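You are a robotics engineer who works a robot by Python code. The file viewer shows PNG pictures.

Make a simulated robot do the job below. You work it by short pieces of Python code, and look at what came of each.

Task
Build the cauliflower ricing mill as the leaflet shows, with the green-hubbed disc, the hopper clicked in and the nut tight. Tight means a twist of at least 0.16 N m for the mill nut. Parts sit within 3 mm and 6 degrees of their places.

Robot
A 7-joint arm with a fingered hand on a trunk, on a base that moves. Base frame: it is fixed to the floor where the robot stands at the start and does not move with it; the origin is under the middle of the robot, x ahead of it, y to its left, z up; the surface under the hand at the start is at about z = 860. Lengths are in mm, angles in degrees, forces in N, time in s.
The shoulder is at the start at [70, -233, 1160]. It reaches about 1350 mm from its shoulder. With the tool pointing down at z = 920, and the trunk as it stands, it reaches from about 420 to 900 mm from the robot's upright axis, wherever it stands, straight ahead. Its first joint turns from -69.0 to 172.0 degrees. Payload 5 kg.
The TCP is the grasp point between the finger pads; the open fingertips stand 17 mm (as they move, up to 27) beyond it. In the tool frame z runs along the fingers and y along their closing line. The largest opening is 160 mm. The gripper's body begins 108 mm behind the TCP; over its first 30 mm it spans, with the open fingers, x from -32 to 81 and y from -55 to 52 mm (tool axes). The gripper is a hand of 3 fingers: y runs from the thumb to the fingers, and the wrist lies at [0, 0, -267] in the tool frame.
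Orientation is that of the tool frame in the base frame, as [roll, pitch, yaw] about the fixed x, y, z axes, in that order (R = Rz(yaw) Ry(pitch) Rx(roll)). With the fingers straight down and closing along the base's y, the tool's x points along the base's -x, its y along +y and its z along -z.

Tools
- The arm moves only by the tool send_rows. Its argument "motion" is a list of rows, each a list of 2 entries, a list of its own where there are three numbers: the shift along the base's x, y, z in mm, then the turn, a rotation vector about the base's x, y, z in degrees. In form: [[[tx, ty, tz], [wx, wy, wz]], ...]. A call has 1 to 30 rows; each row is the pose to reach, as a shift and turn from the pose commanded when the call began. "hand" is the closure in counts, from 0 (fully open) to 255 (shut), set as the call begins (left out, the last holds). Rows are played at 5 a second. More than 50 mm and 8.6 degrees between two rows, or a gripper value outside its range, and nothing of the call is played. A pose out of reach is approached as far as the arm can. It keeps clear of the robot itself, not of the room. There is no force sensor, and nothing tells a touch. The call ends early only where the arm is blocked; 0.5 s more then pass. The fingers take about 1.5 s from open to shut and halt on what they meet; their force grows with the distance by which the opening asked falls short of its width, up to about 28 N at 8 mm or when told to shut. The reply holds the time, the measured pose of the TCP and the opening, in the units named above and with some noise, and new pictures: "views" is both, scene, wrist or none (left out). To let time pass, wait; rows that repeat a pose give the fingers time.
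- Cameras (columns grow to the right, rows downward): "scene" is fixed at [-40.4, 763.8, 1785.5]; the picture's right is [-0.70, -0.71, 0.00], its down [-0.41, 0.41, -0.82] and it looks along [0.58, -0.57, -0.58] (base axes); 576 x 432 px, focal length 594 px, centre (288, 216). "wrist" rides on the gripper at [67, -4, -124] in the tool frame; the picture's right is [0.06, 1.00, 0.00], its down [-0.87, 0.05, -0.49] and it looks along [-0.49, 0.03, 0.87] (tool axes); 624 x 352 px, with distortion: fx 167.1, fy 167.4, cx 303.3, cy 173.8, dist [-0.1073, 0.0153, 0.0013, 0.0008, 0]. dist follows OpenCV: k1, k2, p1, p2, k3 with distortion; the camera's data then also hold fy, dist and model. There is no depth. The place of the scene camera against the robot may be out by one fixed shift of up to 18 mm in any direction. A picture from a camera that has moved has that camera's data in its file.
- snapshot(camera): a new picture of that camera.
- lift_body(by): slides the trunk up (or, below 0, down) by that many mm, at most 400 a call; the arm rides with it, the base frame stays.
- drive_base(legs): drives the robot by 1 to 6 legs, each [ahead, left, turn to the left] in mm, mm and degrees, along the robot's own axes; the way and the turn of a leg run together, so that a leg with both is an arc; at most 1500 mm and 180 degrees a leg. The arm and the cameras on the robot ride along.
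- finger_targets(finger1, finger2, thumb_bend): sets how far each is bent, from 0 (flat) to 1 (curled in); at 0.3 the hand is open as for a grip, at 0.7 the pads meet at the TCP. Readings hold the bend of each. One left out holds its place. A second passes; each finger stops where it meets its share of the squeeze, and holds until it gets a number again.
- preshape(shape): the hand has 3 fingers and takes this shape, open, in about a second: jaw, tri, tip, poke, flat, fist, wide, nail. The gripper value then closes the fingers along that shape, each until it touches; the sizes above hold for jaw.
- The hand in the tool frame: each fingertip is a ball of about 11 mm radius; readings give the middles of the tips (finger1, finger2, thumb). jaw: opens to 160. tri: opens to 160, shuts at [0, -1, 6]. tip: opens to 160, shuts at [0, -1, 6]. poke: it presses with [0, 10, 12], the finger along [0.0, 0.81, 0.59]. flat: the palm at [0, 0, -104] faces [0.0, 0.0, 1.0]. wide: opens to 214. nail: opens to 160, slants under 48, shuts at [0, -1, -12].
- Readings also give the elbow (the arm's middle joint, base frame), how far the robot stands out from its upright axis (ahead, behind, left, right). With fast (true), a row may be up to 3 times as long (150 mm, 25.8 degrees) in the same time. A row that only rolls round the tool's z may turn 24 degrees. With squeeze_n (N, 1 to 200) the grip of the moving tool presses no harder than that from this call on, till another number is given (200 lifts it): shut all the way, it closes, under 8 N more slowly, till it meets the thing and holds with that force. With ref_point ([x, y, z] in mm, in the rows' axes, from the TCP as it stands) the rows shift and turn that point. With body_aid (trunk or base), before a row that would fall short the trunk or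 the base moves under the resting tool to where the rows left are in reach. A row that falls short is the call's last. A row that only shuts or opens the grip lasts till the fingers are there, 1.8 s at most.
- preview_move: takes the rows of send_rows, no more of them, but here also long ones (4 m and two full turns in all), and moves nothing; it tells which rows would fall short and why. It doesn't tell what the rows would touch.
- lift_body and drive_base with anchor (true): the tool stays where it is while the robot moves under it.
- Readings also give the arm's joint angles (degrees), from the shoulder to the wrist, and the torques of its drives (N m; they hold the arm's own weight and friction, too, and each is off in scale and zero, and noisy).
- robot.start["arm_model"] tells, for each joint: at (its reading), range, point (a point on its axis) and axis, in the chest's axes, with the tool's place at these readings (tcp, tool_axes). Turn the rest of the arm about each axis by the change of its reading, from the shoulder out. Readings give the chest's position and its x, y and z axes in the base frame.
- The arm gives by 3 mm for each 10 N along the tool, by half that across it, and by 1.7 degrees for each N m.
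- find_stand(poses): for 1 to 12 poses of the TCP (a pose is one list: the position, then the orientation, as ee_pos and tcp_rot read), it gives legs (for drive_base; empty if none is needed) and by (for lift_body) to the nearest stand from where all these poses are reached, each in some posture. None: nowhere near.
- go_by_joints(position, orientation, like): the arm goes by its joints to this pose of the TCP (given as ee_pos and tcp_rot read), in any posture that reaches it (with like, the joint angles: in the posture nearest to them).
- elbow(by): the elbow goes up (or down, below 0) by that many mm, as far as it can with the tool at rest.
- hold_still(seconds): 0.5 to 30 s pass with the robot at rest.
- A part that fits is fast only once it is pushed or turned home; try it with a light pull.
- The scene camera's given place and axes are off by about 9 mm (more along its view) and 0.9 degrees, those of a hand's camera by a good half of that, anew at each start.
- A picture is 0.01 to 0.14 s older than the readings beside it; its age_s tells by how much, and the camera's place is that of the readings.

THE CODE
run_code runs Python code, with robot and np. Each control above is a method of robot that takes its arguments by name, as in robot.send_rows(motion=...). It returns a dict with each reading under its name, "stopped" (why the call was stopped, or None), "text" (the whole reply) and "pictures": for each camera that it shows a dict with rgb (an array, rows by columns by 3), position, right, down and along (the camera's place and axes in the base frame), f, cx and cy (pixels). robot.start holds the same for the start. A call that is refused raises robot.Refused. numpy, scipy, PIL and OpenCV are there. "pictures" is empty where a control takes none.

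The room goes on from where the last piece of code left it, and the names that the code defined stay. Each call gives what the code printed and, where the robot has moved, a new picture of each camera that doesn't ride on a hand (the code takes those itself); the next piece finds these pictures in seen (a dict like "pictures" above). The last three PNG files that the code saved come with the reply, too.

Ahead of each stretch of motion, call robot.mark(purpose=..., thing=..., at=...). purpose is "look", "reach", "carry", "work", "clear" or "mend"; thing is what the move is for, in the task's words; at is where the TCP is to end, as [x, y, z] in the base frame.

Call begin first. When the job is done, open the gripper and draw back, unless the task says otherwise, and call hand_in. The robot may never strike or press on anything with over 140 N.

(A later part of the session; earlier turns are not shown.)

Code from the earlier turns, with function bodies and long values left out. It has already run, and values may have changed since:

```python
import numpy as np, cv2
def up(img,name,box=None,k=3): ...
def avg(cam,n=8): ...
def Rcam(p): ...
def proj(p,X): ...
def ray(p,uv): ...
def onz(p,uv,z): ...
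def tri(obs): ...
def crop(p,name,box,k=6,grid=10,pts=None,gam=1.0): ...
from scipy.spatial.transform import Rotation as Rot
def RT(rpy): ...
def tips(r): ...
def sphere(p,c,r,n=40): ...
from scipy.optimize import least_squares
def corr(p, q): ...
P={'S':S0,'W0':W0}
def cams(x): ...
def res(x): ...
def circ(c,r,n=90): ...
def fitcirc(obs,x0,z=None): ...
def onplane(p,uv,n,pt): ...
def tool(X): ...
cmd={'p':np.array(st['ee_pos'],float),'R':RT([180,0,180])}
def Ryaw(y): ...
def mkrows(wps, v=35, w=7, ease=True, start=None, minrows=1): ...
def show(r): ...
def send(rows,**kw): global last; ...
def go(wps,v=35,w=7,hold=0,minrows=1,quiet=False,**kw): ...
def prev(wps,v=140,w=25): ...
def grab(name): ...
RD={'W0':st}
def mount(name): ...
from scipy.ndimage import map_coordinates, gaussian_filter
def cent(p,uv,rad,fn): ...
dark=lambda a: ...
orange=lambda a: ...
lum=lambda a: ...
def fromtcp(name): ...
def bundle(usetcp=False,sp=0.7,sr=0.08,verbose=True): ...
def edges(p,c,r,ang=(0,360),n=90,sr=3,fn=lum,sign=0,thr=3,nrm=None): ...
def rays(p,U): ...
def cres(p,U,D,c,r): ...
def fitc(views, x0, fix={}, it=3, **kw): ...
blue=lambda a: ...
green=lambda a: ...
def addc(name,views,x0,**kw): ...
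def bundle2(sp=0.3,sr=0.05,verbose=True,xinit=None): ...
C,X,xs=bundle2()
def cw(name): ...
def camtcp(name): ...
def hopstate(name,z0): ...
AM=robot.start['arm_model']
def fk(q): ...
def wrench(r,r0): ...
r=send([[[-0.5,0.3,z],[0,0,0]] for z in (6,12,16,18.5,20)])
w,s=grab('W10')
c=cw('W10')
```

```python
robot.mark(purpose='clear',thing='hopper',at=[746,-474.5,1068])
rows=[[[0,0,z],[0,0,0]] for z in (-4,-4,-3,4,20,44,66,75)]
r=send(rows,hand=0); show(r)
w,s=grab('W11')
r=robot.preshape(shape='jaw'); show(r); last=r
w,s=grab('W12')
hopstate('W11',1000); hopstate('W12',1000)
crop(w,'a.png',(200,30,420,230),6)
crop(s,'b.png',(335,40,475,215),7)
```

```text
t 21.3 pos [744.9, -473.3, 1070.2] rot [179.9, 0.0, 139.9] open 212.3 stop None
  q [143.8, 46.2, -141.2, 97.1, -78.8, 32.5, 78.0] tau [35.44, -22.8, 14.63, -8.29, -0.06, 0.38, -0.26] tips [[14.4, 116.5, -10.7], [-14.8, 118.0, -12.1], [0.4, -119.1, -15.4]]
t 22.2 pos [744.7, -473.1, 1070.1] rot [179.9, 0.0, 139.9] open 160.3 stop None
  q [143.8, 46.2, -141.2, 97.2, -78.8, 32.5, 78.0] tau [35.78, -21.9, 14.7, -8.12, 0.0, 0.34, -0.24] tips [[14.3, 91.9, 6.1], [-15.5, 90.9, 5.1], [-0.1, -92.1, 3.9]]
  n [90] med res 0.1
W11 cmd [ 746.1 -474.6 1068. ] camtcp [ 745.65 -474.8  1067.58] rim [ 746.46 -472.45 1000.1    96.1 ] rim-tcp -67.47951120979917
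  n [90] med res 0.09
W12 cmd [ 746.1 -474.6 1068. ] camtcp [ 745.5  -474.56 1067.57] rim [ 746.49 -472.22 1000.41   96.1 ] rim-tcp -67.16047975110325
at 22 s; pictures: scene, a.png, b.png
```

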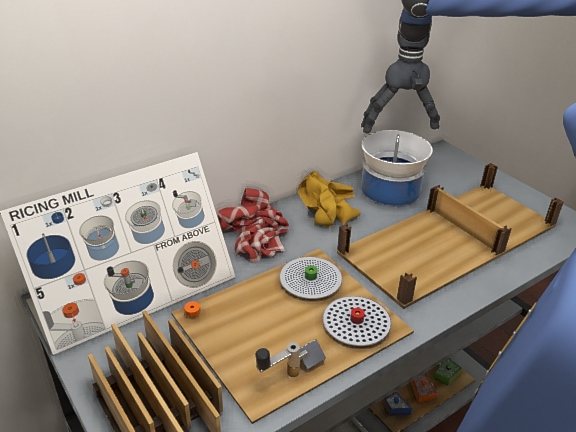

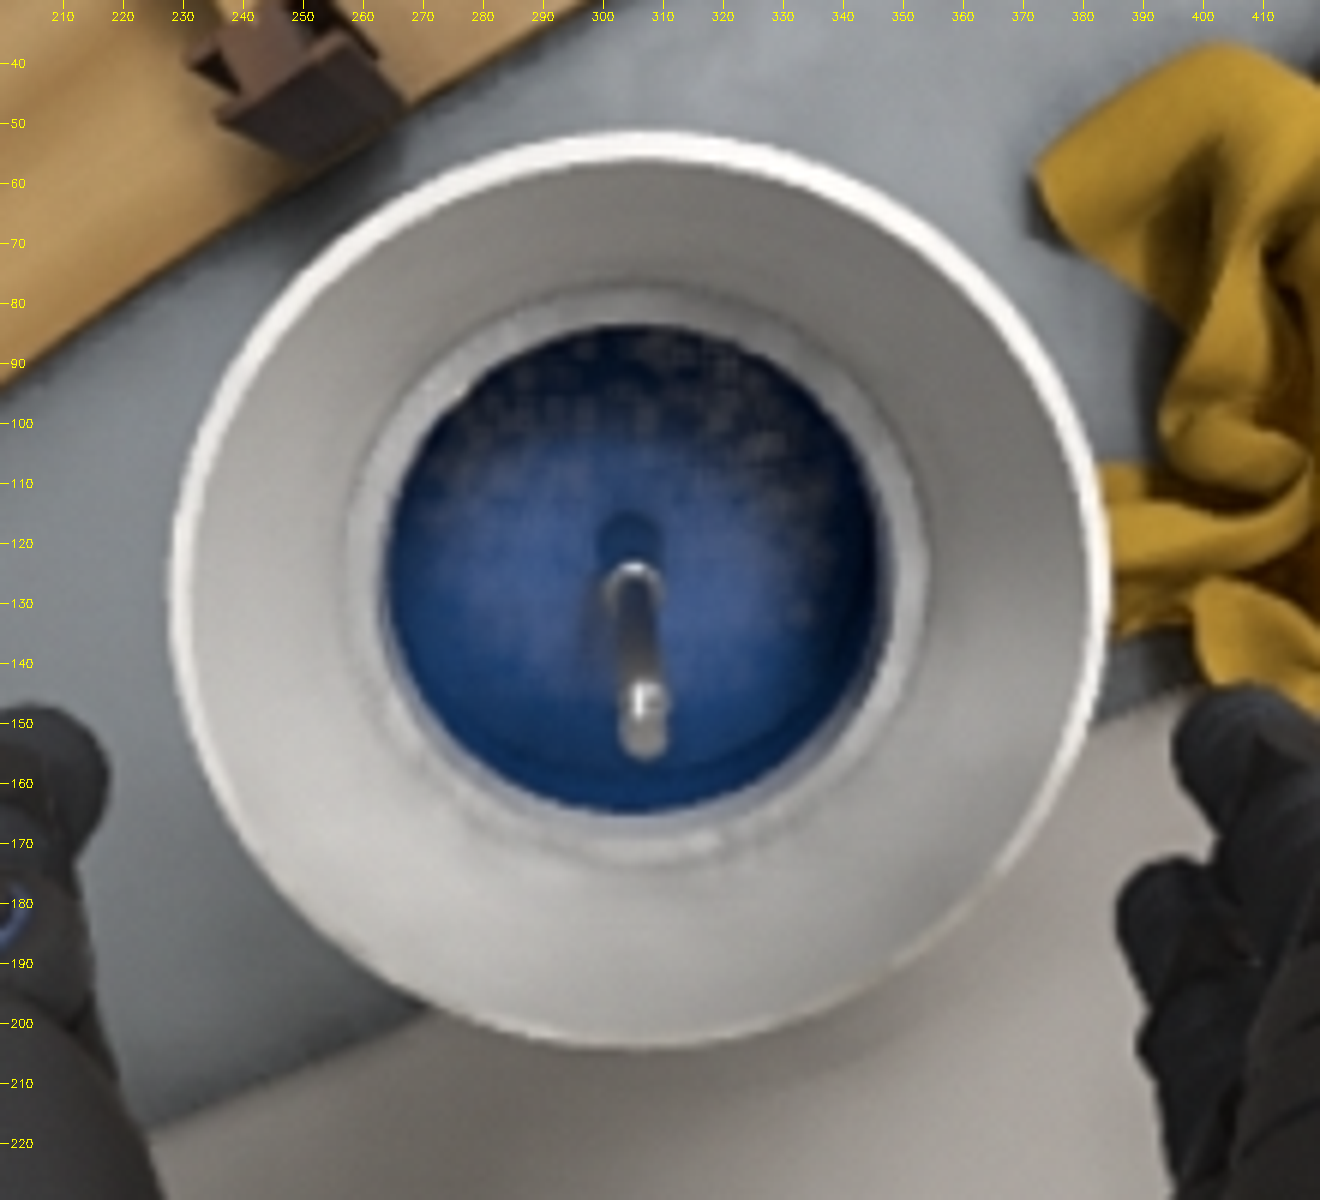

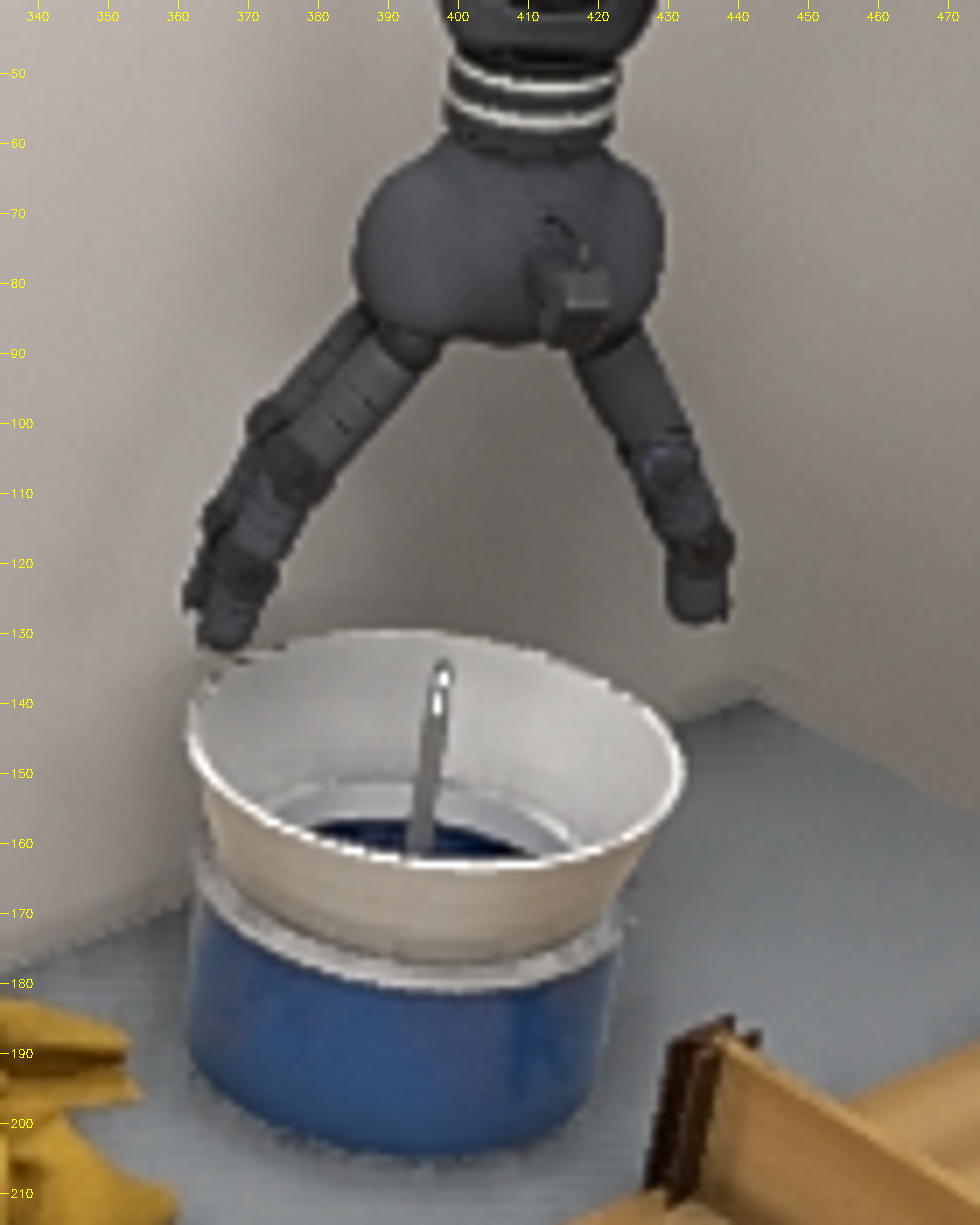

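```python
robot.mark(purpose='reach',thing='green-hubbed disc',at=[631,-20,902])
r=go([((715,-350,1085),Ryaw(140)),((650,-90,1020),Ryaw(140)),((630.6,-20.5,945),Ryaw(140))],v=42,hand=175)
w,s=grab('W13'); c=cw('W13')
gr=lambda a:a[...,1]-0.5*(a[...,0]+a[...,2])
d,E1=fitc([(c,dict(ang=(70,210)))],[631,-17,875.5,71.4],fix={3:71.4},sign=-1,sr=3,fn=blue); print('disc',d)
crop(w,'a.png',(200,50,420,230),6,pts=np.vstack(E1+[proj(c,circ([631,-17,896],14,30))]))
crop(s,'b.png',(250,150,380,310),7)
```

```text
t 25.4 pos [627.9, -19.9, 948.8] rot [-180.0, 0.1, 139.9] open 49.8 stop None
  q [127.1, 21.2, -117.2, 119.2, -62.7, 23.9, 135.5] tau [41.03, -0.4, 13.61, -6.45, 0.06, 0.19, -0.25] tips [[14.3, 36.7, 6.2], [-14.8, 34.9, 6.4], [-0.2, -36.3, 4.9]]
  cmd [630.6 -20.5 945. ] err [-2.7  0.6  3.8]
  n [90] med res 0.09
disc [629.92 -18.04 877.19  71.4 ]
at 25 s; pictures: scene, a.png, b.png
```

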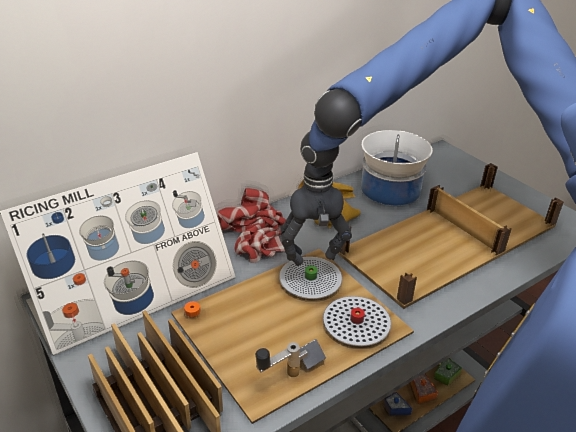

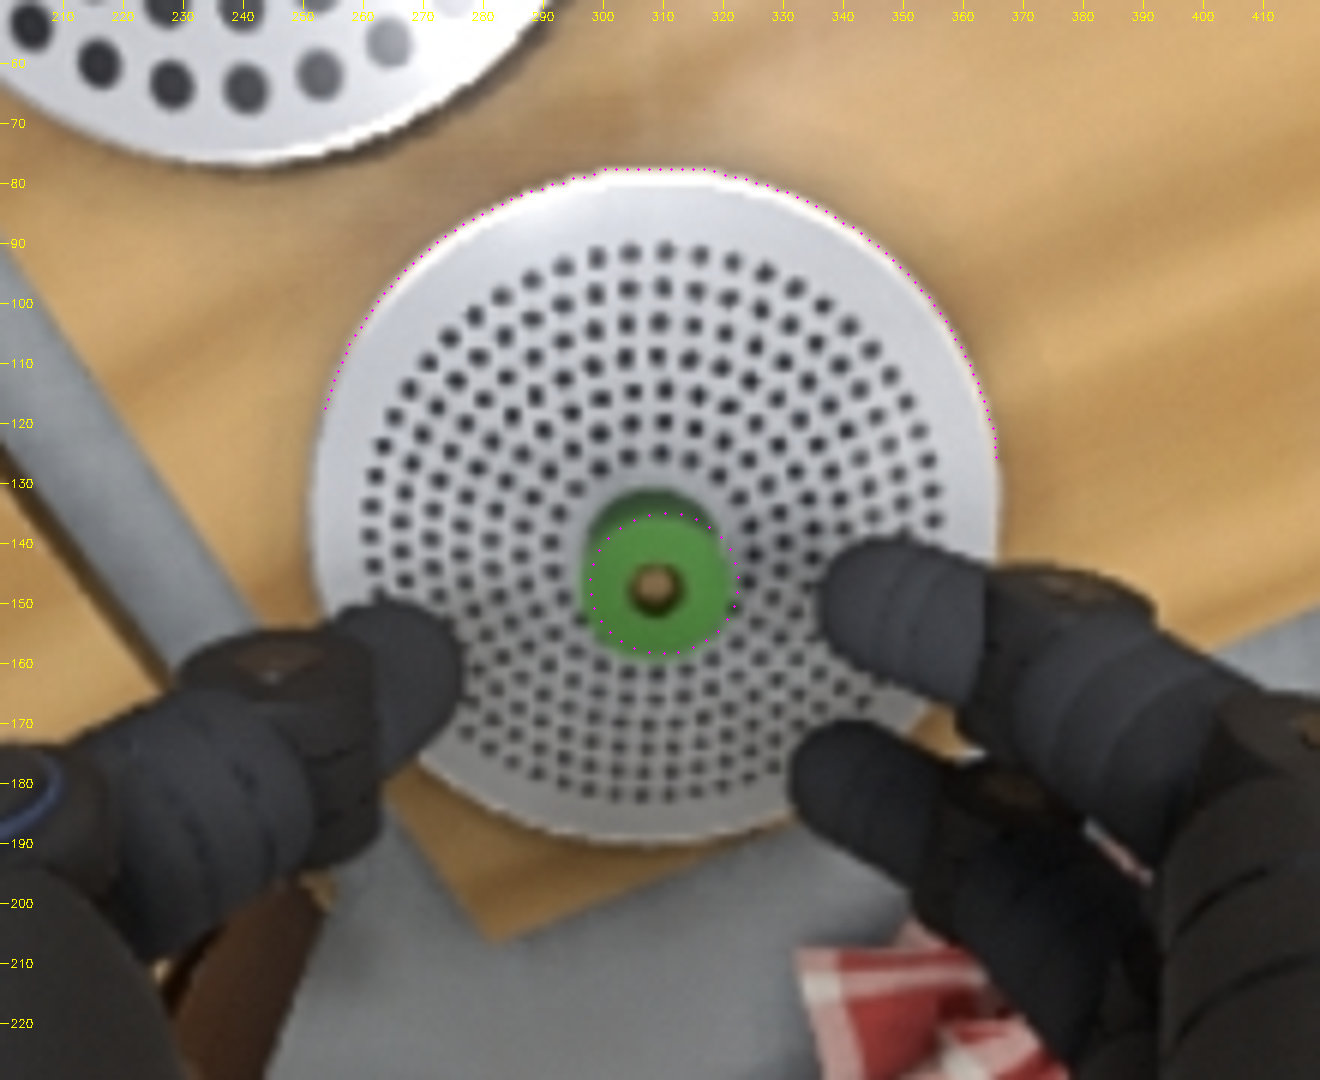

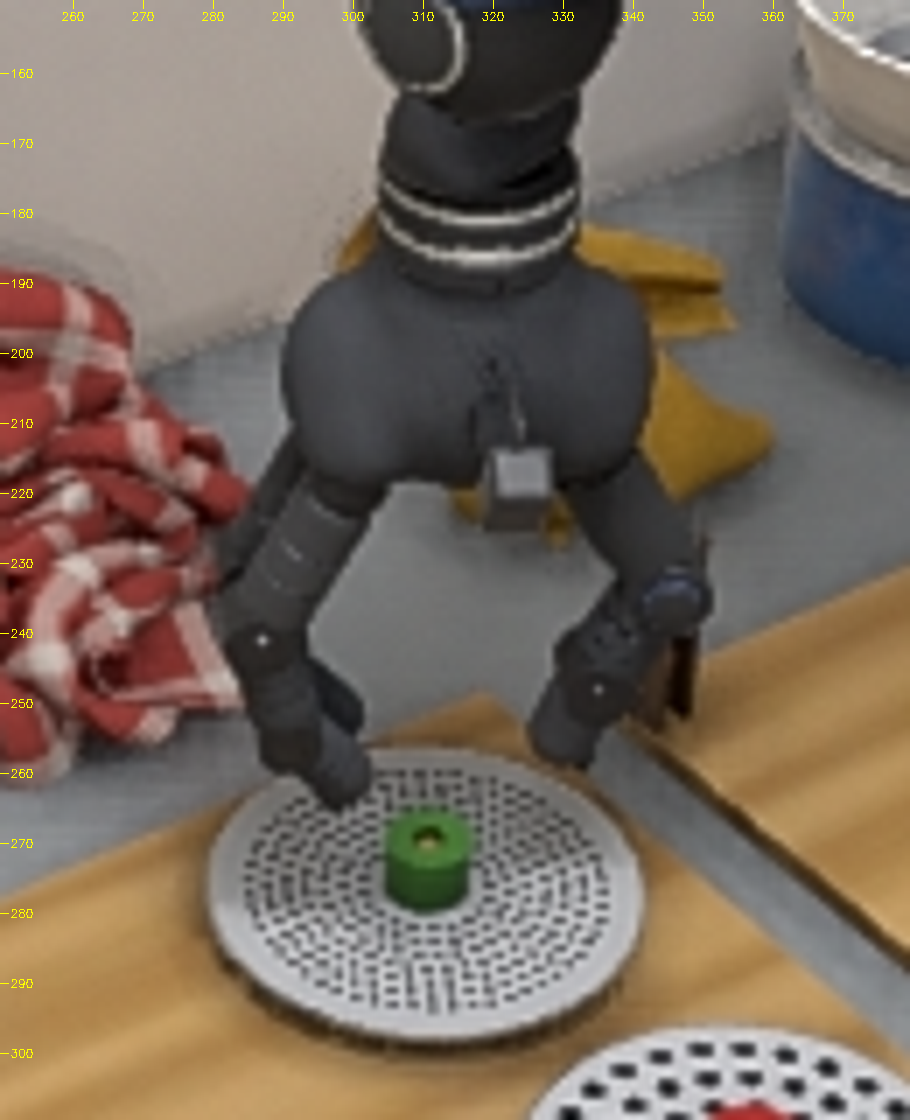

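```python
# mean given mount
ms=np.array([mount(n)[0] for n in P if n!='S']); print(ms.mean(0),ms.std(0))
Rm_=Rot.from_matrix([mount(n)[1] for n in P if n!='S']).mean().as_matrix()
def toolcam(name,pos=np.array([66.6,-4.2,-124.3])):
    p=dict(P[name]); p['position']=pos; p['right'],p['down'],p['along']=Rm_; return corr(p,xs[6:12])
tc=toolcam('W13'); print(tc['position'])
ft=np.array(RD['W13']['fingertips'])
def ballfit(p,c,r,a0,a1,sr=3):
    u0=proj(p,c)[0]; S_=sphere(p,np.array(c),r,72); pts=[]
    im=gaussian_filter(lum(p['rgb'].astype(float)),0.5); s=np.arange(-sr,sr+.01,.1)
    ds=[];ns=[]
    for q in S_:
        n=(q-u0)/np.linalg.norm(q-u0); a=np.degrees(np.arctan2(n[1],n[0]))
        if (a-a0)%360>(a1-a0)%360: continue
        Q=q+s[:,None]*n; g=np.gradient(map_coordinates(im,[Q[:,1],Q[:,0]],order=3,prefilter=False)); i=np.argmax(g)
        ds.append(s[i]); ns.append(n); pts.append(Q[i])
    A=np.c_[ns,np.ones(len(ns))]; o=least_squares(lambda x:A@x-ds,np.zeros(3),loss='cauchy',f_scale=.3)
    return o.x,np.array(pts)
allp=[]
for cpt,a in zip(ft,[(100,290),(110,290),(-100,70)]):
    x,pts=ballfit(tc,cpt,10.5,*a); print(x); allp.append(pts); allp.append(sphere(tc,cpt,10.5))
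crop(tc,'a.png',(240,120,380,205),9,pts=np.vstack(allp))
c=cw('W13')
hb,E=fitc([(c,dict(ang=(-140,60)))],[630,-18,897.5,14.3],fix={2:897.5},sign=-1,sr=2,fn=gr); print('hub top',hb)
ho,E=fitc([(c,{})],[630,-18,897.5,5],fix={2:897.5},sign=1,sr=1.5,fn=gr); print('hole',ho)
def c2tool(name,X):
    c=cw(name); t=toolcam(name); return (np.array(X)-c['position'])@Rcam(c).T@Rcam(t)+t['position']
print(c2tool('W13',hb[:3]),c2tool('W13',d[:3]))
```

```text
[  65.03   -4.57 -124.71] [0.92 1.   0.85]
[  66.45   -7.24 -126.94]
[-1.59 -3.61 -0.63]
[ 0.17 -2.63 -0.45]
[ 0.15 -2.87  0.26]
  n [90] med res 0.1
hub top [630.33 -18.4  897.5   14.35]
  n [90] med res 0.1
hole [630.24 -18.51 897.5    4.96]
[ 1.41  4.56 51.33] [ 1.97  4.62 71.64]
at 25 s; pictures: a.png
```

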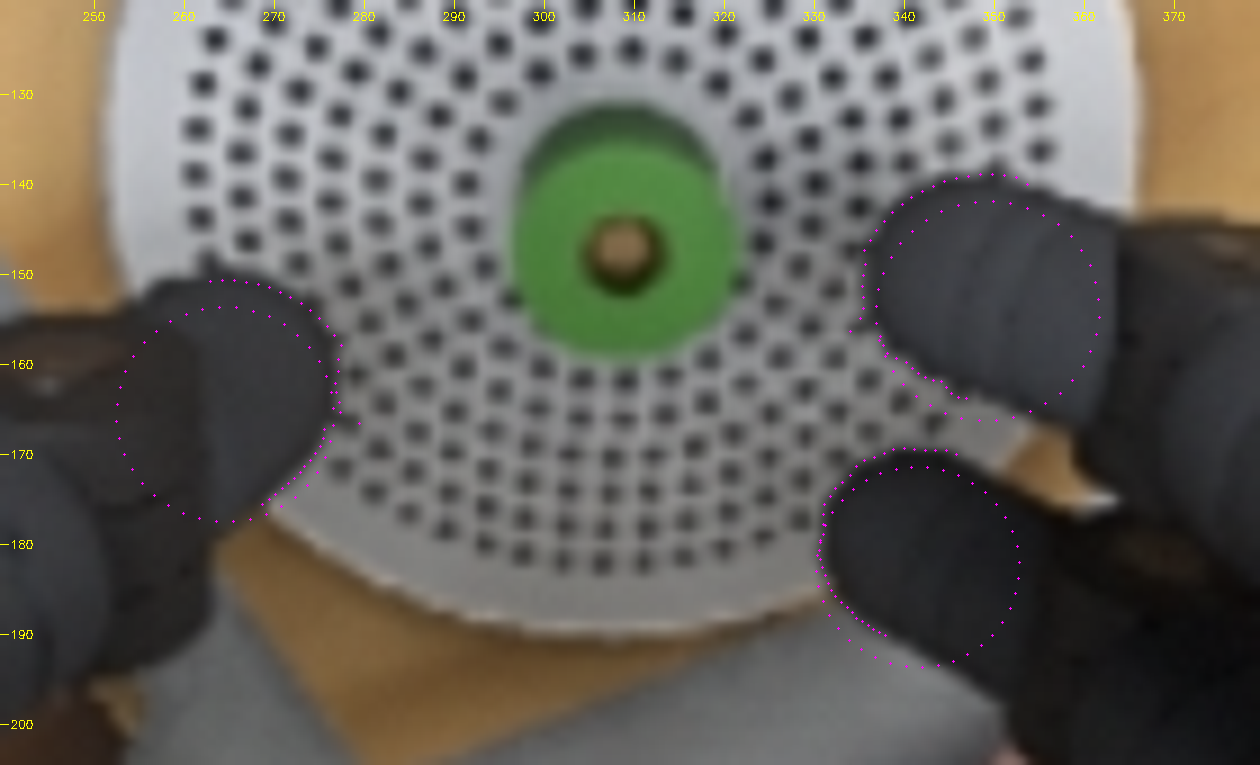

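```python
TP=np.array([64.0,-4.4,-124.7])
def toolcam(name,pos=None):
    p=dict(P[name]); p['position']=TP; p['right'],p['down'],p['along']=Rm_; return corr(p,xs[6:12])
r=go([(cmd['p']+[2.3,1.1,-20],cmd['R']),(cmd['p']+[2.3,1.1,-50.5],cmd['R'])],v=18)
r0=r; grab('W14')
r=send([[[0,0,0],[0,0,0]]],hand=255); show(r); print(wrench(r,r0))
w,s=grab('W15')
crop(w,'a.png',(200,50,420,230),6)
crop(s,'b.png',(250,180,380,310),7)
```

```text
t 26.5 pos [632.4, -16.7, 898.6] rot [-179.9, 0.1, 140.0] open 49.9 stop None
  q [123.1, 20.3, -118.9, 119.1, -61.2, 19.1, 135.9] tau [41.67, 0.16, 13.23, -4.76, 0.03, 0.31, -0.28] tips [[14.6, 35.1, 5.7], [-14.5, 34.6, 6.4], [-0.2, -36.3, 4.9]]
  cmd [632.9 -19.4 894.5] err [-0.5  2.7  4.1]
t 27.6 pos [632.1, -17.2, 898.6] rot [180.0, 0.0, 140.0] open 22.9 stop None
  q [123.1, 20.3, -118.9, 119.2, -61.2, 19.1, 135.9] tau [42.12, -0.23, 13.73, -5.66, 0.27, 0.12, -0.28] tips [[14.9, 22.6, 5.9], [-15.1, 22.0, 7.0], [-0.5, -23.7, 5.0]]
[ 1.48  1.32  0.42 -0.19  0.22 -0.  ]
at 28 s; pictures: scene, a.png, b.png
```

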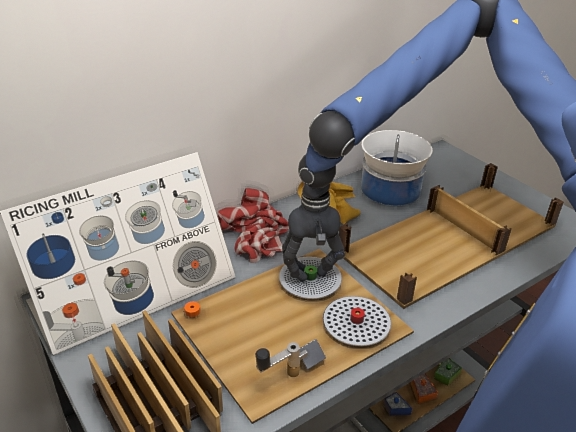

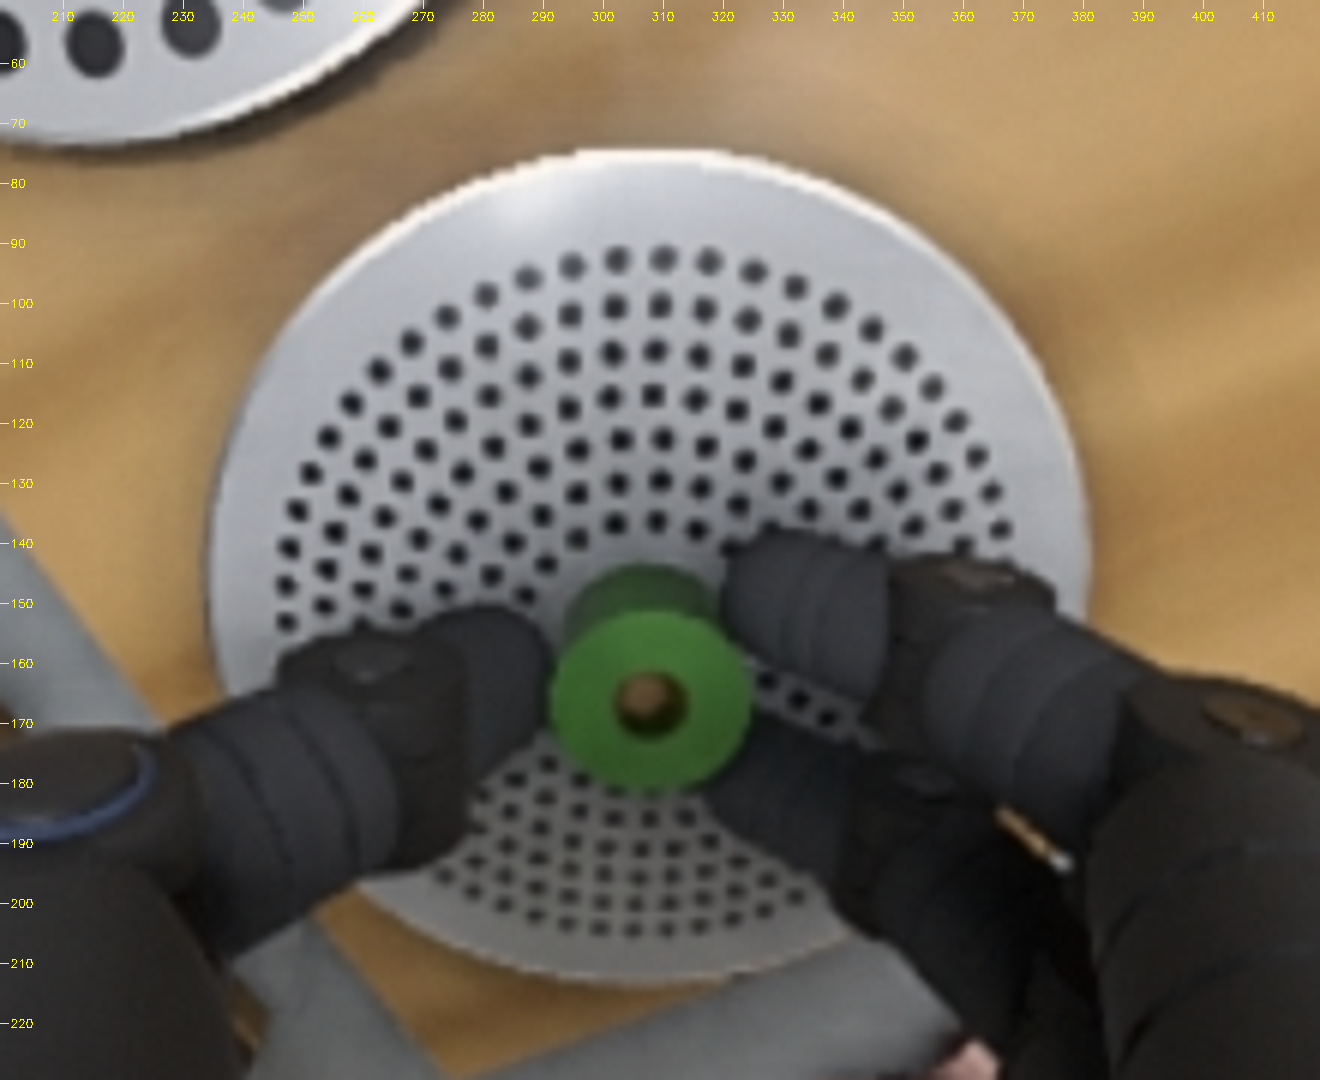

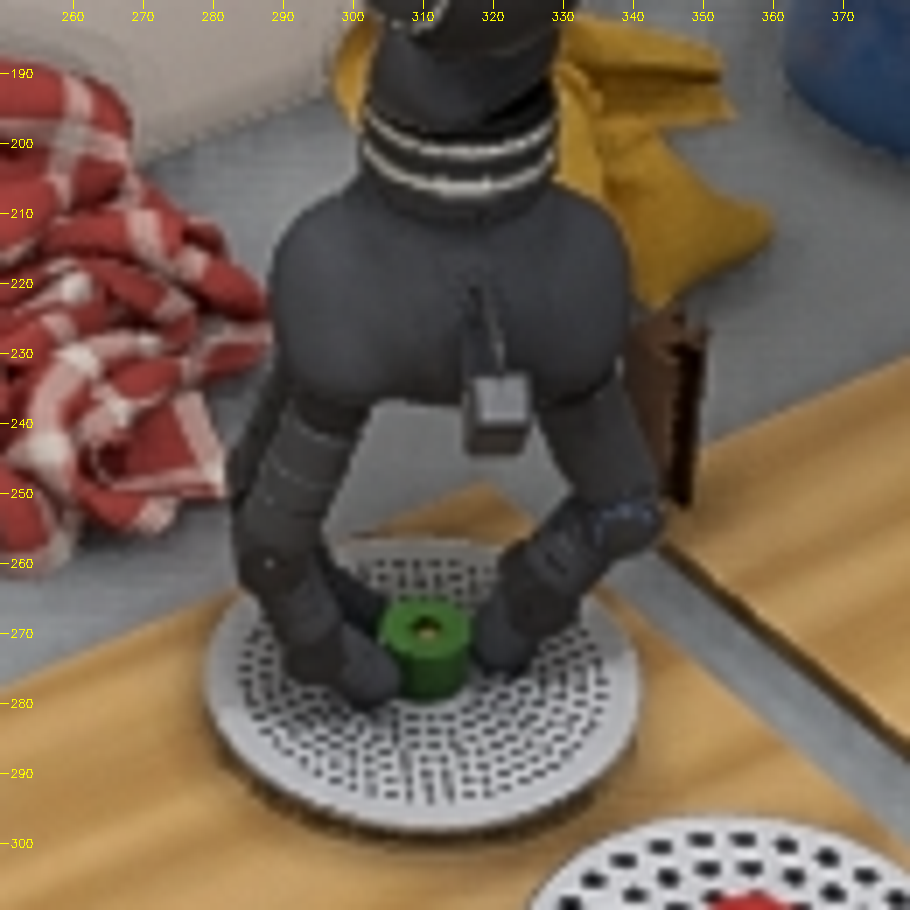

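```python
def discfit(name,z0=20.3):
    t=toolcam(name)
    d,E1=fitc([(t,dict(ang=(-75,75))),(t,dict(ang=(150,215),n=40))],[0,2.2,z0,71.4],fix={3:71.4},sign=-1,sr=3,fn=blue)
    hb,E2=fitc([(t,dict(ang=(0,360)))],[0,2.2,d[2]-20.3,5],fix={2:d[2]-20.3},sign=1,sr=2,fn=gr)
    print(name,'disc(tool)',d,'hole(tool)',hb); return d,hb,E1+E2
d,hb,E=discfit('W15')
def rimtool(name,z0,ang=(0,360),x0=(0,0)):
    t=toolcam(name); rim,E=fitc([(t,dict(ang=ang))],[x0[0],x0[1],z0,96.1],fix={3:96.1},sign=-1,sr=3,fn=blue); return rim,E
for n,z0,tip in [('W12',69,(306.9,152.6)),('W11',69,None),('W7',-10,(308.6,199)),('W10',-10,(308.4,198.4))]:
    rim,_=rimtool(n,z0,(-100,100)); print(n,rim)
    if tip: print('   tip',[onz(toolcam(n),tip,rim[2]-h) for h in (30,32,34)])
crop(P['W12'],'a.png',(285,110,330,165),20)
crop(P['W10'],'b.png',(285,165,330,215),20)
```

```text
n [90, 40] med res 0.1
  n [90] med res 0.1
W15 disc(tool) [ 0.06  1.51 20.55 71.4 ] hole(tool) [-0.12  1.47  0.25  5.26]
  n [90] med res 0.1
W12 [-1.03  1.9  68.9  96.1 ]
   tip [array([-2.28,  1.76, 38.9 ]), array([-1.49,  1.65, 36.9 ]), array([-0.69,  1.54, 34.9 ])]
  n [90] med res 0.1
W11 [-0.86  1.73 69.28 96.1 ]
  n [79] med res 0.1
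W7 [  0.19   0.9  -10.14  96.1 ]
   tip [array([ -3.02,   0.77, -40.14]), array([ -1.49,   0.58, -42.14]), array([  0.05,   0.39, -44.14])]
  n [79] med res 0.1
W10 [ 0.06  0.87 -9.53 96.1 ]
   tip [array([ -3.  ,   0.66, -39.53]), array([ -1.48,   0.47, -41.53]), array([  0.04,   0.29, -43.53])]
at 28 s; pictures: a.png, b.png
```

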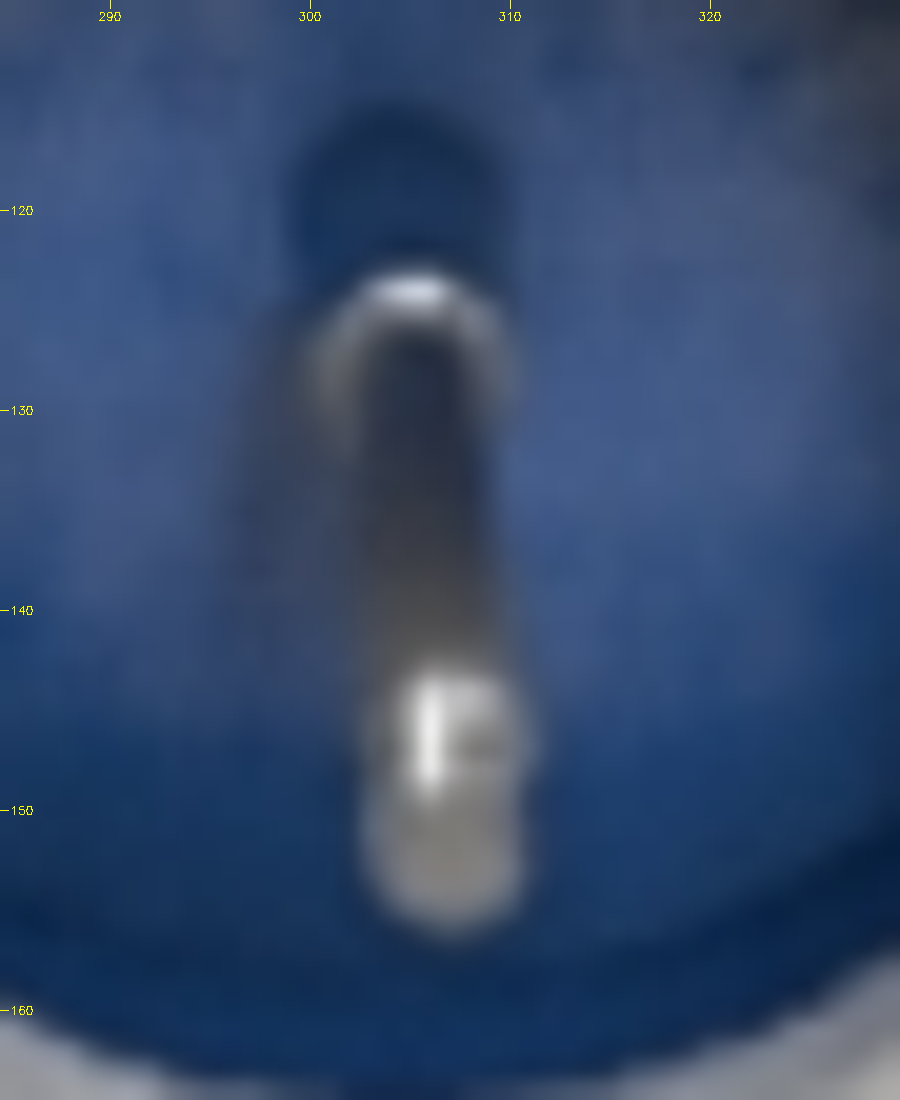

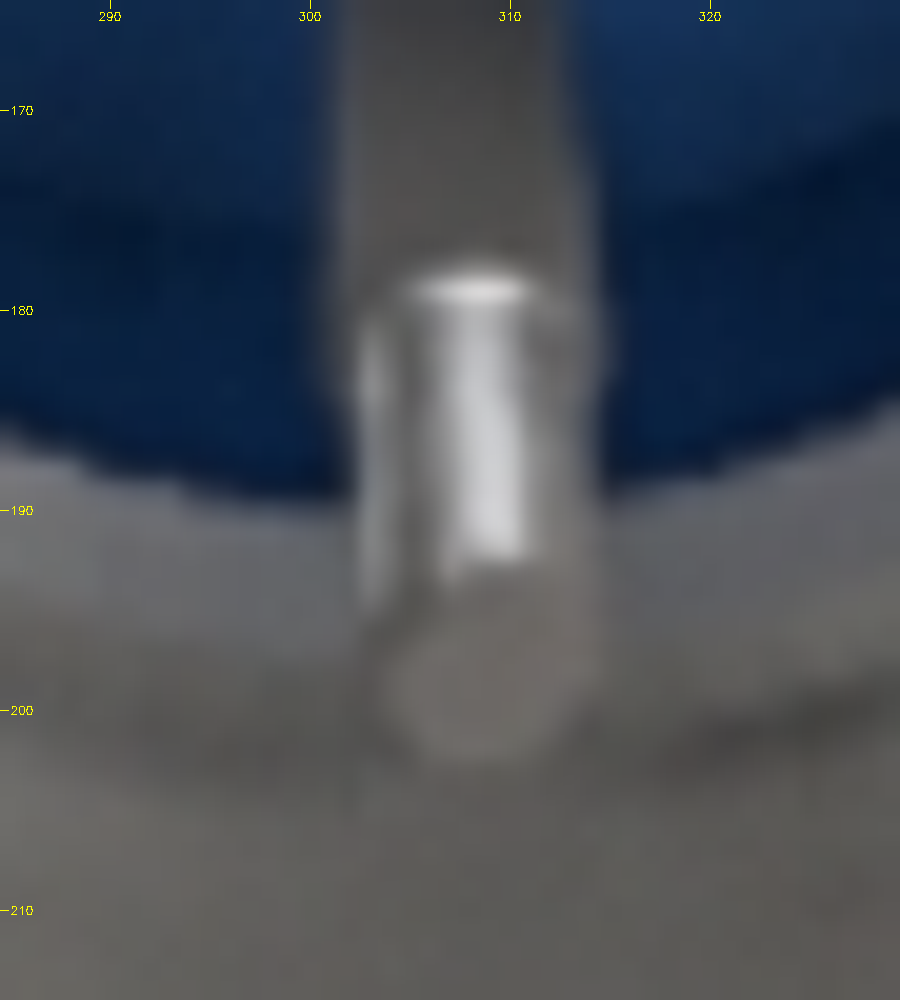

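```python
robot.mark(purpose='carry',thing='green-hubbed disc',at=[747,-475,970])
p0=cmd['p'].copy()
up_=[[[0,0,z],[0,0,0]] for z in (4,12,24,40)]
start=(p0+[0,0,40],cmd['R'])
rest=mkrows([(p0+[3,-12,90],Ryaw(140)),((665,-160,1060),Ryaw(140)),((725,-390,1092),Ryaw(140)),((747,-475,1078),Ryaw(140)),((747,-475,1064),Ryaw(140))],v=42,start=start)
rows=up_+[[list(np.array(a)+[0,0,40]),b] for a,b in rest]
print(np.array([a for a,b in rows])+p0)
r=send(rows); show(r)
w,s=grab('W16')
d,hb,E=discfit('W16'); rim,E2=rimtool('W16',65,(-70,70),(0,1.5)); print('rim',rim)
crop(w,'a.png',(200,30,420,230),6,pts=np.vstack(E+E2))
crop(s,'b.png',(345,60,465,215),7)
```

```text
[[ 632.9   -19.4   898.5 ]
 [ 632.9   -19.4   906.5 ]
 [ 632.9   -19.4   918.5 ]
 [ 632.9   -19.4   934.5 ]
 [ 633.59  -22.    954.04]
 [ 636.77  -35.05  990.89]
 [ 643.04  -62.95 1017.76]
 [ 650.47  -96.51 1037.08]
 [ 658.51 -132.23 1051.73]
 [ 667.23 -169.24 1062.24]
 [ 676.59 -206.65 1070.62]
 [ 686.33 -244.2  1077.88]
 [ 696.32 -281.9  1083.86]
 [ 706.44 -319.78 1088.38]
 [ 716.56 -357.82 1091.19]
 [ 726.55 -395.98 1091.94]
 [ 736.43 -434.11 1089.7 ]
 [ 746.08 -471.44 1082.05]
 [ 747.   -475.   1064.  ]]
t 32.6 pos [743.4, -472.9, 1068.2] rot [180.0, 0.0, 140.0] open 18.0 stop None
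  q [143.6, 46.5, -140.6, 97.2, -79.3, 32.3, 78.0] tau [37.59, -22.58, 14.89, -7.91, -0.05, 0.3, -0.23] tips [[15.3, 18.2, 6.7], [-15.3, 16.3, 5.8], [0.0, -20.1, 3.9]]
  n [88, 30] med res 0.38
  n [90] med res 0.1
W16 disc(tool) [-0.45  1.13 19.09 71.4 ] hole(tool) [ 1.34  2.3  -1.21  5.34]
  n [90] med res 0.09
rim [-1.37  2.16 68.44 96.1 ]
at 33 s; pictures: scene, a.png, b.png
```

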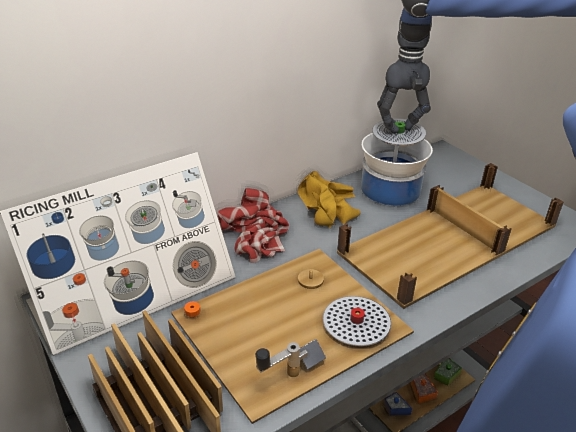

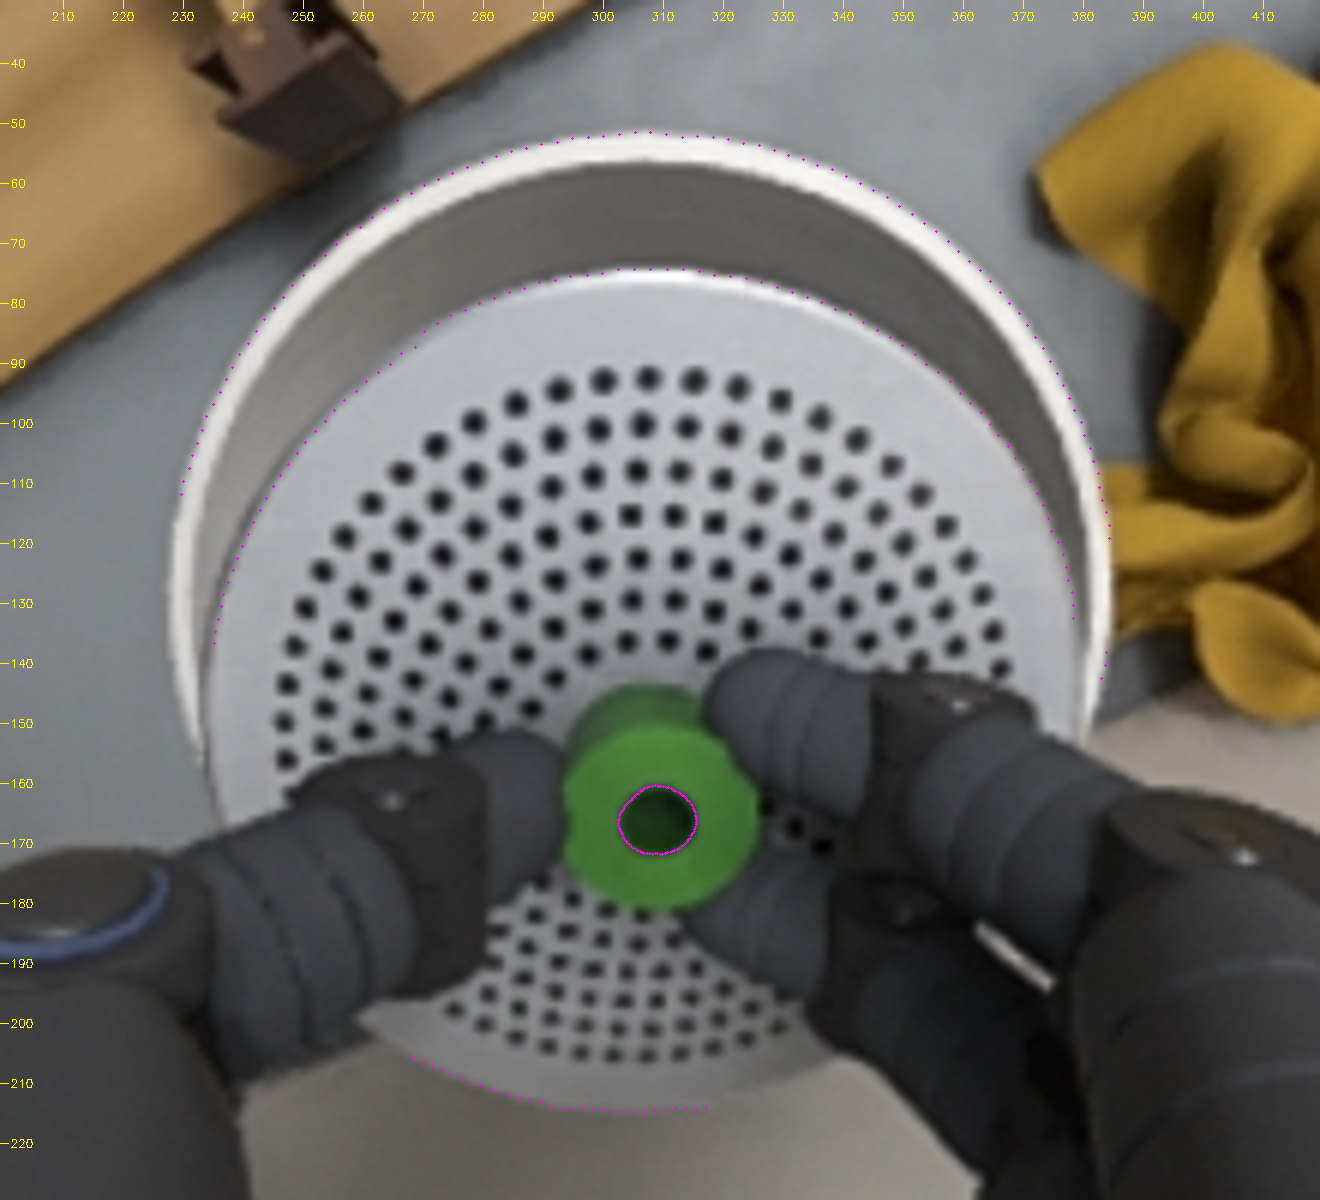

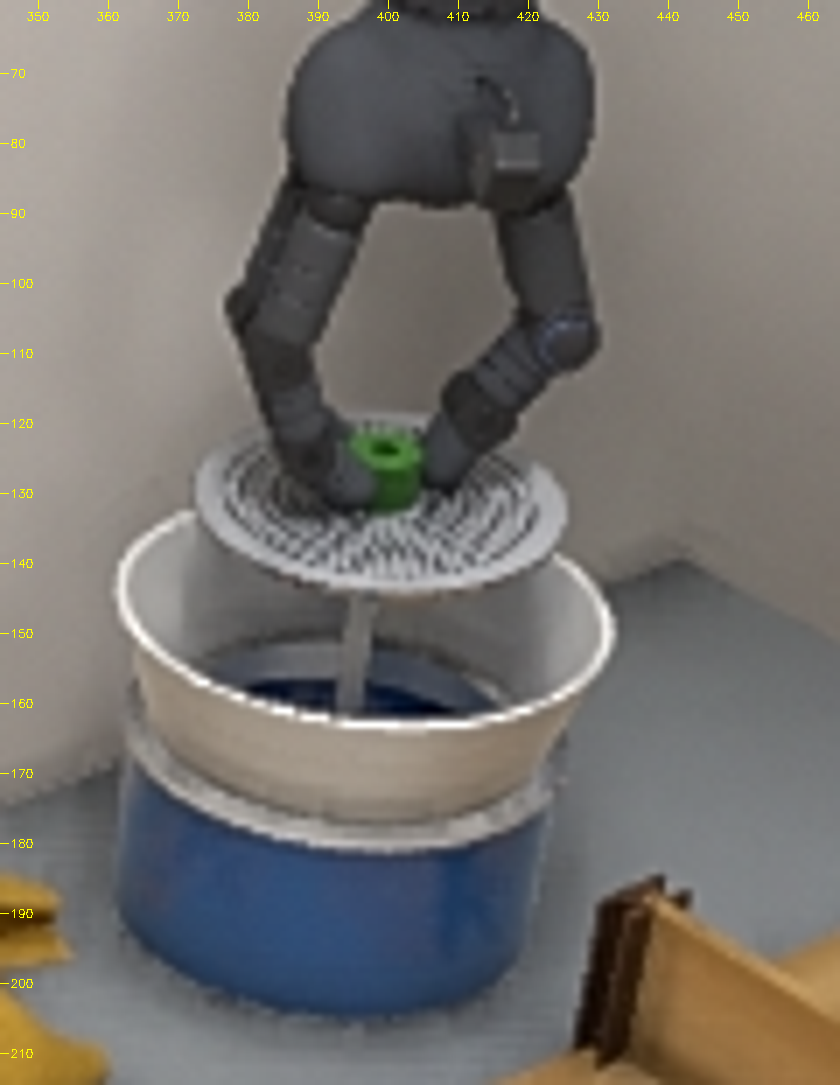

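```python
from scipy.ndimage import label, minimum_filter
def dots(name,cx=0,cy=1.5,z=20.5):
    t=toolcam(name); g=lum(t['rgb'].astype(float)); a=gaussian_filter(g,1.0); bg=gaussian_filter(g,3.5)
    m=(a==minimum_filter(a,5))&(a<bg*0.86); out=[]
    for v,u in zip(*np.nonzero(m)):
        if not(230<u<385 and 80<v<215): continue
        Xp=onz(t,(u,v),z); rr=np.hypot(Xp[0]-cx,Xp[1]-cy)
        if not 18<rr<63: continue
        ring=g[v-3:v+4,u-3:u+4]; border=np.r_[ring[0],ring[-1],ring[:,0],ring[:,-1]]
        if np.median(border)<70 or np.percentile(border,15)<0.7*np.median(border): continue
        out.append(cent(t,(u,v),2.8,dark))
    return np.array(out,float)
D14=dots('W14'); t=toolcam('W14'); d14,hb14,_=discfit('W14')
M=np.array([onz(t,q,d14[2]) for q in D14])-d14[:3]
print(len(M)); rr=np.sort(np.hypot(M[:,0],M[:,1])); print(rr[::6])
def discpose(name,x0=None):
    t=toolcam(name); D=dots(name); best=None
    for a in np.arange(-8,8.1,2):
        x=np.array([0,0,a,0,1.5,20.]) if x0 is None else np.r_[x0[:2],x0[2]+a/4,x0[3:]]
        for it in range(6):
            U=proj(t,M@Rot.from_rotvec(np.radians(x[:3])).as_matrix().T+x[3:])
            dd=np.linalg.norm(U[:,None]-D[None],axis=2); j=dd.argmin(1); ok=dd.min(1)<(3 if it<3 else 1)
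            if ok.sum()<10: break
            f=lambda x:(proj(t,M[ok]@Rot.from_rotvec(np.radians(x[:3])).as_matrix().T+x[3:])-D[j[ok]]).ravel()
            o=least_squares(f,x,loss='cauchy',f_scale=.4); x=o.x
        if best is None or ok.sum()>best[0]: best=(ok.sum(),x,np.median(np.abs(o.fun)))
    n,x,e=best; Rr=Rot.from_rotvec(np.radians(x[:3])).as_matrix()
    top=x[3:]+Rr@[0,0,-20.3]; bot=x[3:]+Rr@[0,0,3]
    print(name,n,'res',round(e,2),'pose',x,'top',top,proj(t,top),'bottom',bot); return x
discpose('W15'); x16=discpose('W16')
w,s=grab('W17'); x17=discpose('W17',x16); print(rimtool('W17',66,(-70,70),(0,1.5))[0], camtcp('W16'),camtcp('W17'))
print(proj(toolcam('W16'),[1.34,2.3,-1.21]))
```

```text
n [90, 40] med res 0.1
  n [90] med res 0.09
W14 disc(tool) [-0.21 -0.02 20.34 71.4 ] hole(tool) [-0.33 -0.12  0.04  5.2 ]
182
[20.68 20.8  20.95 26.75 26.87 27.08 32.93 33.05 33.19 38.97 39.26 39.33 39.38 39.53 45.33 45.39 45.43 45.54 45.71 51.42 51.47 51.49 51.53 51.71
 57.51 57.58 57.63 57.67 57.72 57.81 57.95]
W15 142 res 0.1 pose [-0.03  0.07  0.1   0.07  1.54 20.55] top [0.04 1.53 0.25] [[308.05 166.97]] bottom [ 0.07  1.54 23.55]
W16 136 res 0.08 pose [ 1.85 -1.8   4.1   0.04  1.85 20.58] top [0.65 2.53 0.3 ] [[309.27 166.37]] bottom [-0.06  1.75 23.58]
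W17 136 res 0.08 pose [ 1.85 -1.81  4.1   0.03  1.85 20.59] top [0.65 2.53 0.31] [[309.27 166.36]] bottom [-0.06  1.75 23.59]
  n [90] med res 0.1
[-1.37  2.16 68.44 96.1 ] [ 742.81 -475.02 1065.84] [ 742.81 -475.02 1065.84]
[[309.14 166.42]]
at 33 s; pictures: none, as the robot has not moved
```

```python
def minrot(a,b):
    a=np.array(a,float)/np.linalg.norm(a); b=np.array(b,float)/np.linalg.norm(b); v=np.cross(a,b); s_=np.linalg.norm(v)
    return Rot.from_rotvec(v/max(s_,1e-12)*np.arctan2(s_,a@b)).as_matrix()
Rd=Rot.from_rotvec(np.radians(x16[:3])).as_matrix(); axd=Rd@[0,0,1]; bot=x16[3:]+3*axd
R0=cmd['R']; Rn=minrot(R0@axd,[0,0,-1])@R0
tgt=cmd['p']+R0@np.array([-1.15,1.8,bot[2]+8])     # where the disc's bottom centre should be
pn=tgt-Rn@bot; print(pn,Rot.from_matrix(Rn).as_euler('xyz',degrees=True))
r=go([(pn,Rn)],v=3,w=1)
def Rtool(name): return Rcam(P[name]).T@Rm_     # tool orientation from the camera's pose
def spindle(name,ang=(70,210),z0=1000.3):
    c=cw(name); rim,E=fitc([(c,dict(ang=ang))],[745.5,-472.3,z0,96.1],fix={3:96.1},sign=-1,sr=4,fn=blue)
    return rim,E
def t2c(name,X):
    c=cw(name); t=toolcam(name); return (np.array(X)-t['position'])@Rcam(t).T@Rcam(c)+c['position']
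r12,_=spindle('W12'); TIPOFF=onz(cw('W12'),(306.9,152.6),r12[2]+33.7)-r12[:3]; print('tipoff',TIPOFF)
w,s=grab('W18'); x18=discpose('W18',x16); rim,E=spindle('W18')
def discerr(name,x,rim):
    Rd=Rot.from_rotvec(np.radians(x[:3])).as_matrix(); tip=rim[:3]+TIPOFF
    b=t2c(name,x[3:]+Rd@[0,0,3]); tp=t2c(name,x[3:]+Rd@[0,0,-20.3]); print('bottom-tip',b-tip,'top-tip',tp-tip,'rim',rim); return b-tip
discerr('W18',x18,rim)
crop(w,'a.png',(200,30,420,230),6,pts=np.vstack(E))
```

```text
[ 747.91 -476.73 1055.92] [178.09  -1.73 140.03]
t 33.7 pos [746.5, -474.5, 1058.8] rot [177.9, -1.8, 140.1] open 18.0 stop None
  q [142.7, 47.8, -140.2, 96.5, -78.2, 33.2, 77.3] tau [36.94, -23.08, 15.66, -8.46, 0.13, 0.48, -0.23] tips [[15.3, 18.2, 6.7], [-15.3, 16.3, 5.8], [0.0, -20.1, 3.9]]
  cmd [ 747.91 -476.73 1055.92] err [-1.41  2.23  2.88]
  n [90] med res 0.1
tipoff [-0.42 -0.   33.7 ]
W18 136 res 0.08 pose [ 1.87 -1.81  4.12  0.03  1.85 20.59] top [0.65 2.54 0.31] [[309.28 166.36]] bottom [-0.06  1.75 23.59]
  n [90] med res 0.1
bottom-tip [1.6  0.24 1.7 ] top-tip [ 1.61  0.26 25.  ] rim [ 744.32 -471.55 1000.33   96.1 ]
at 34 s; pictures: scene, a.png
```

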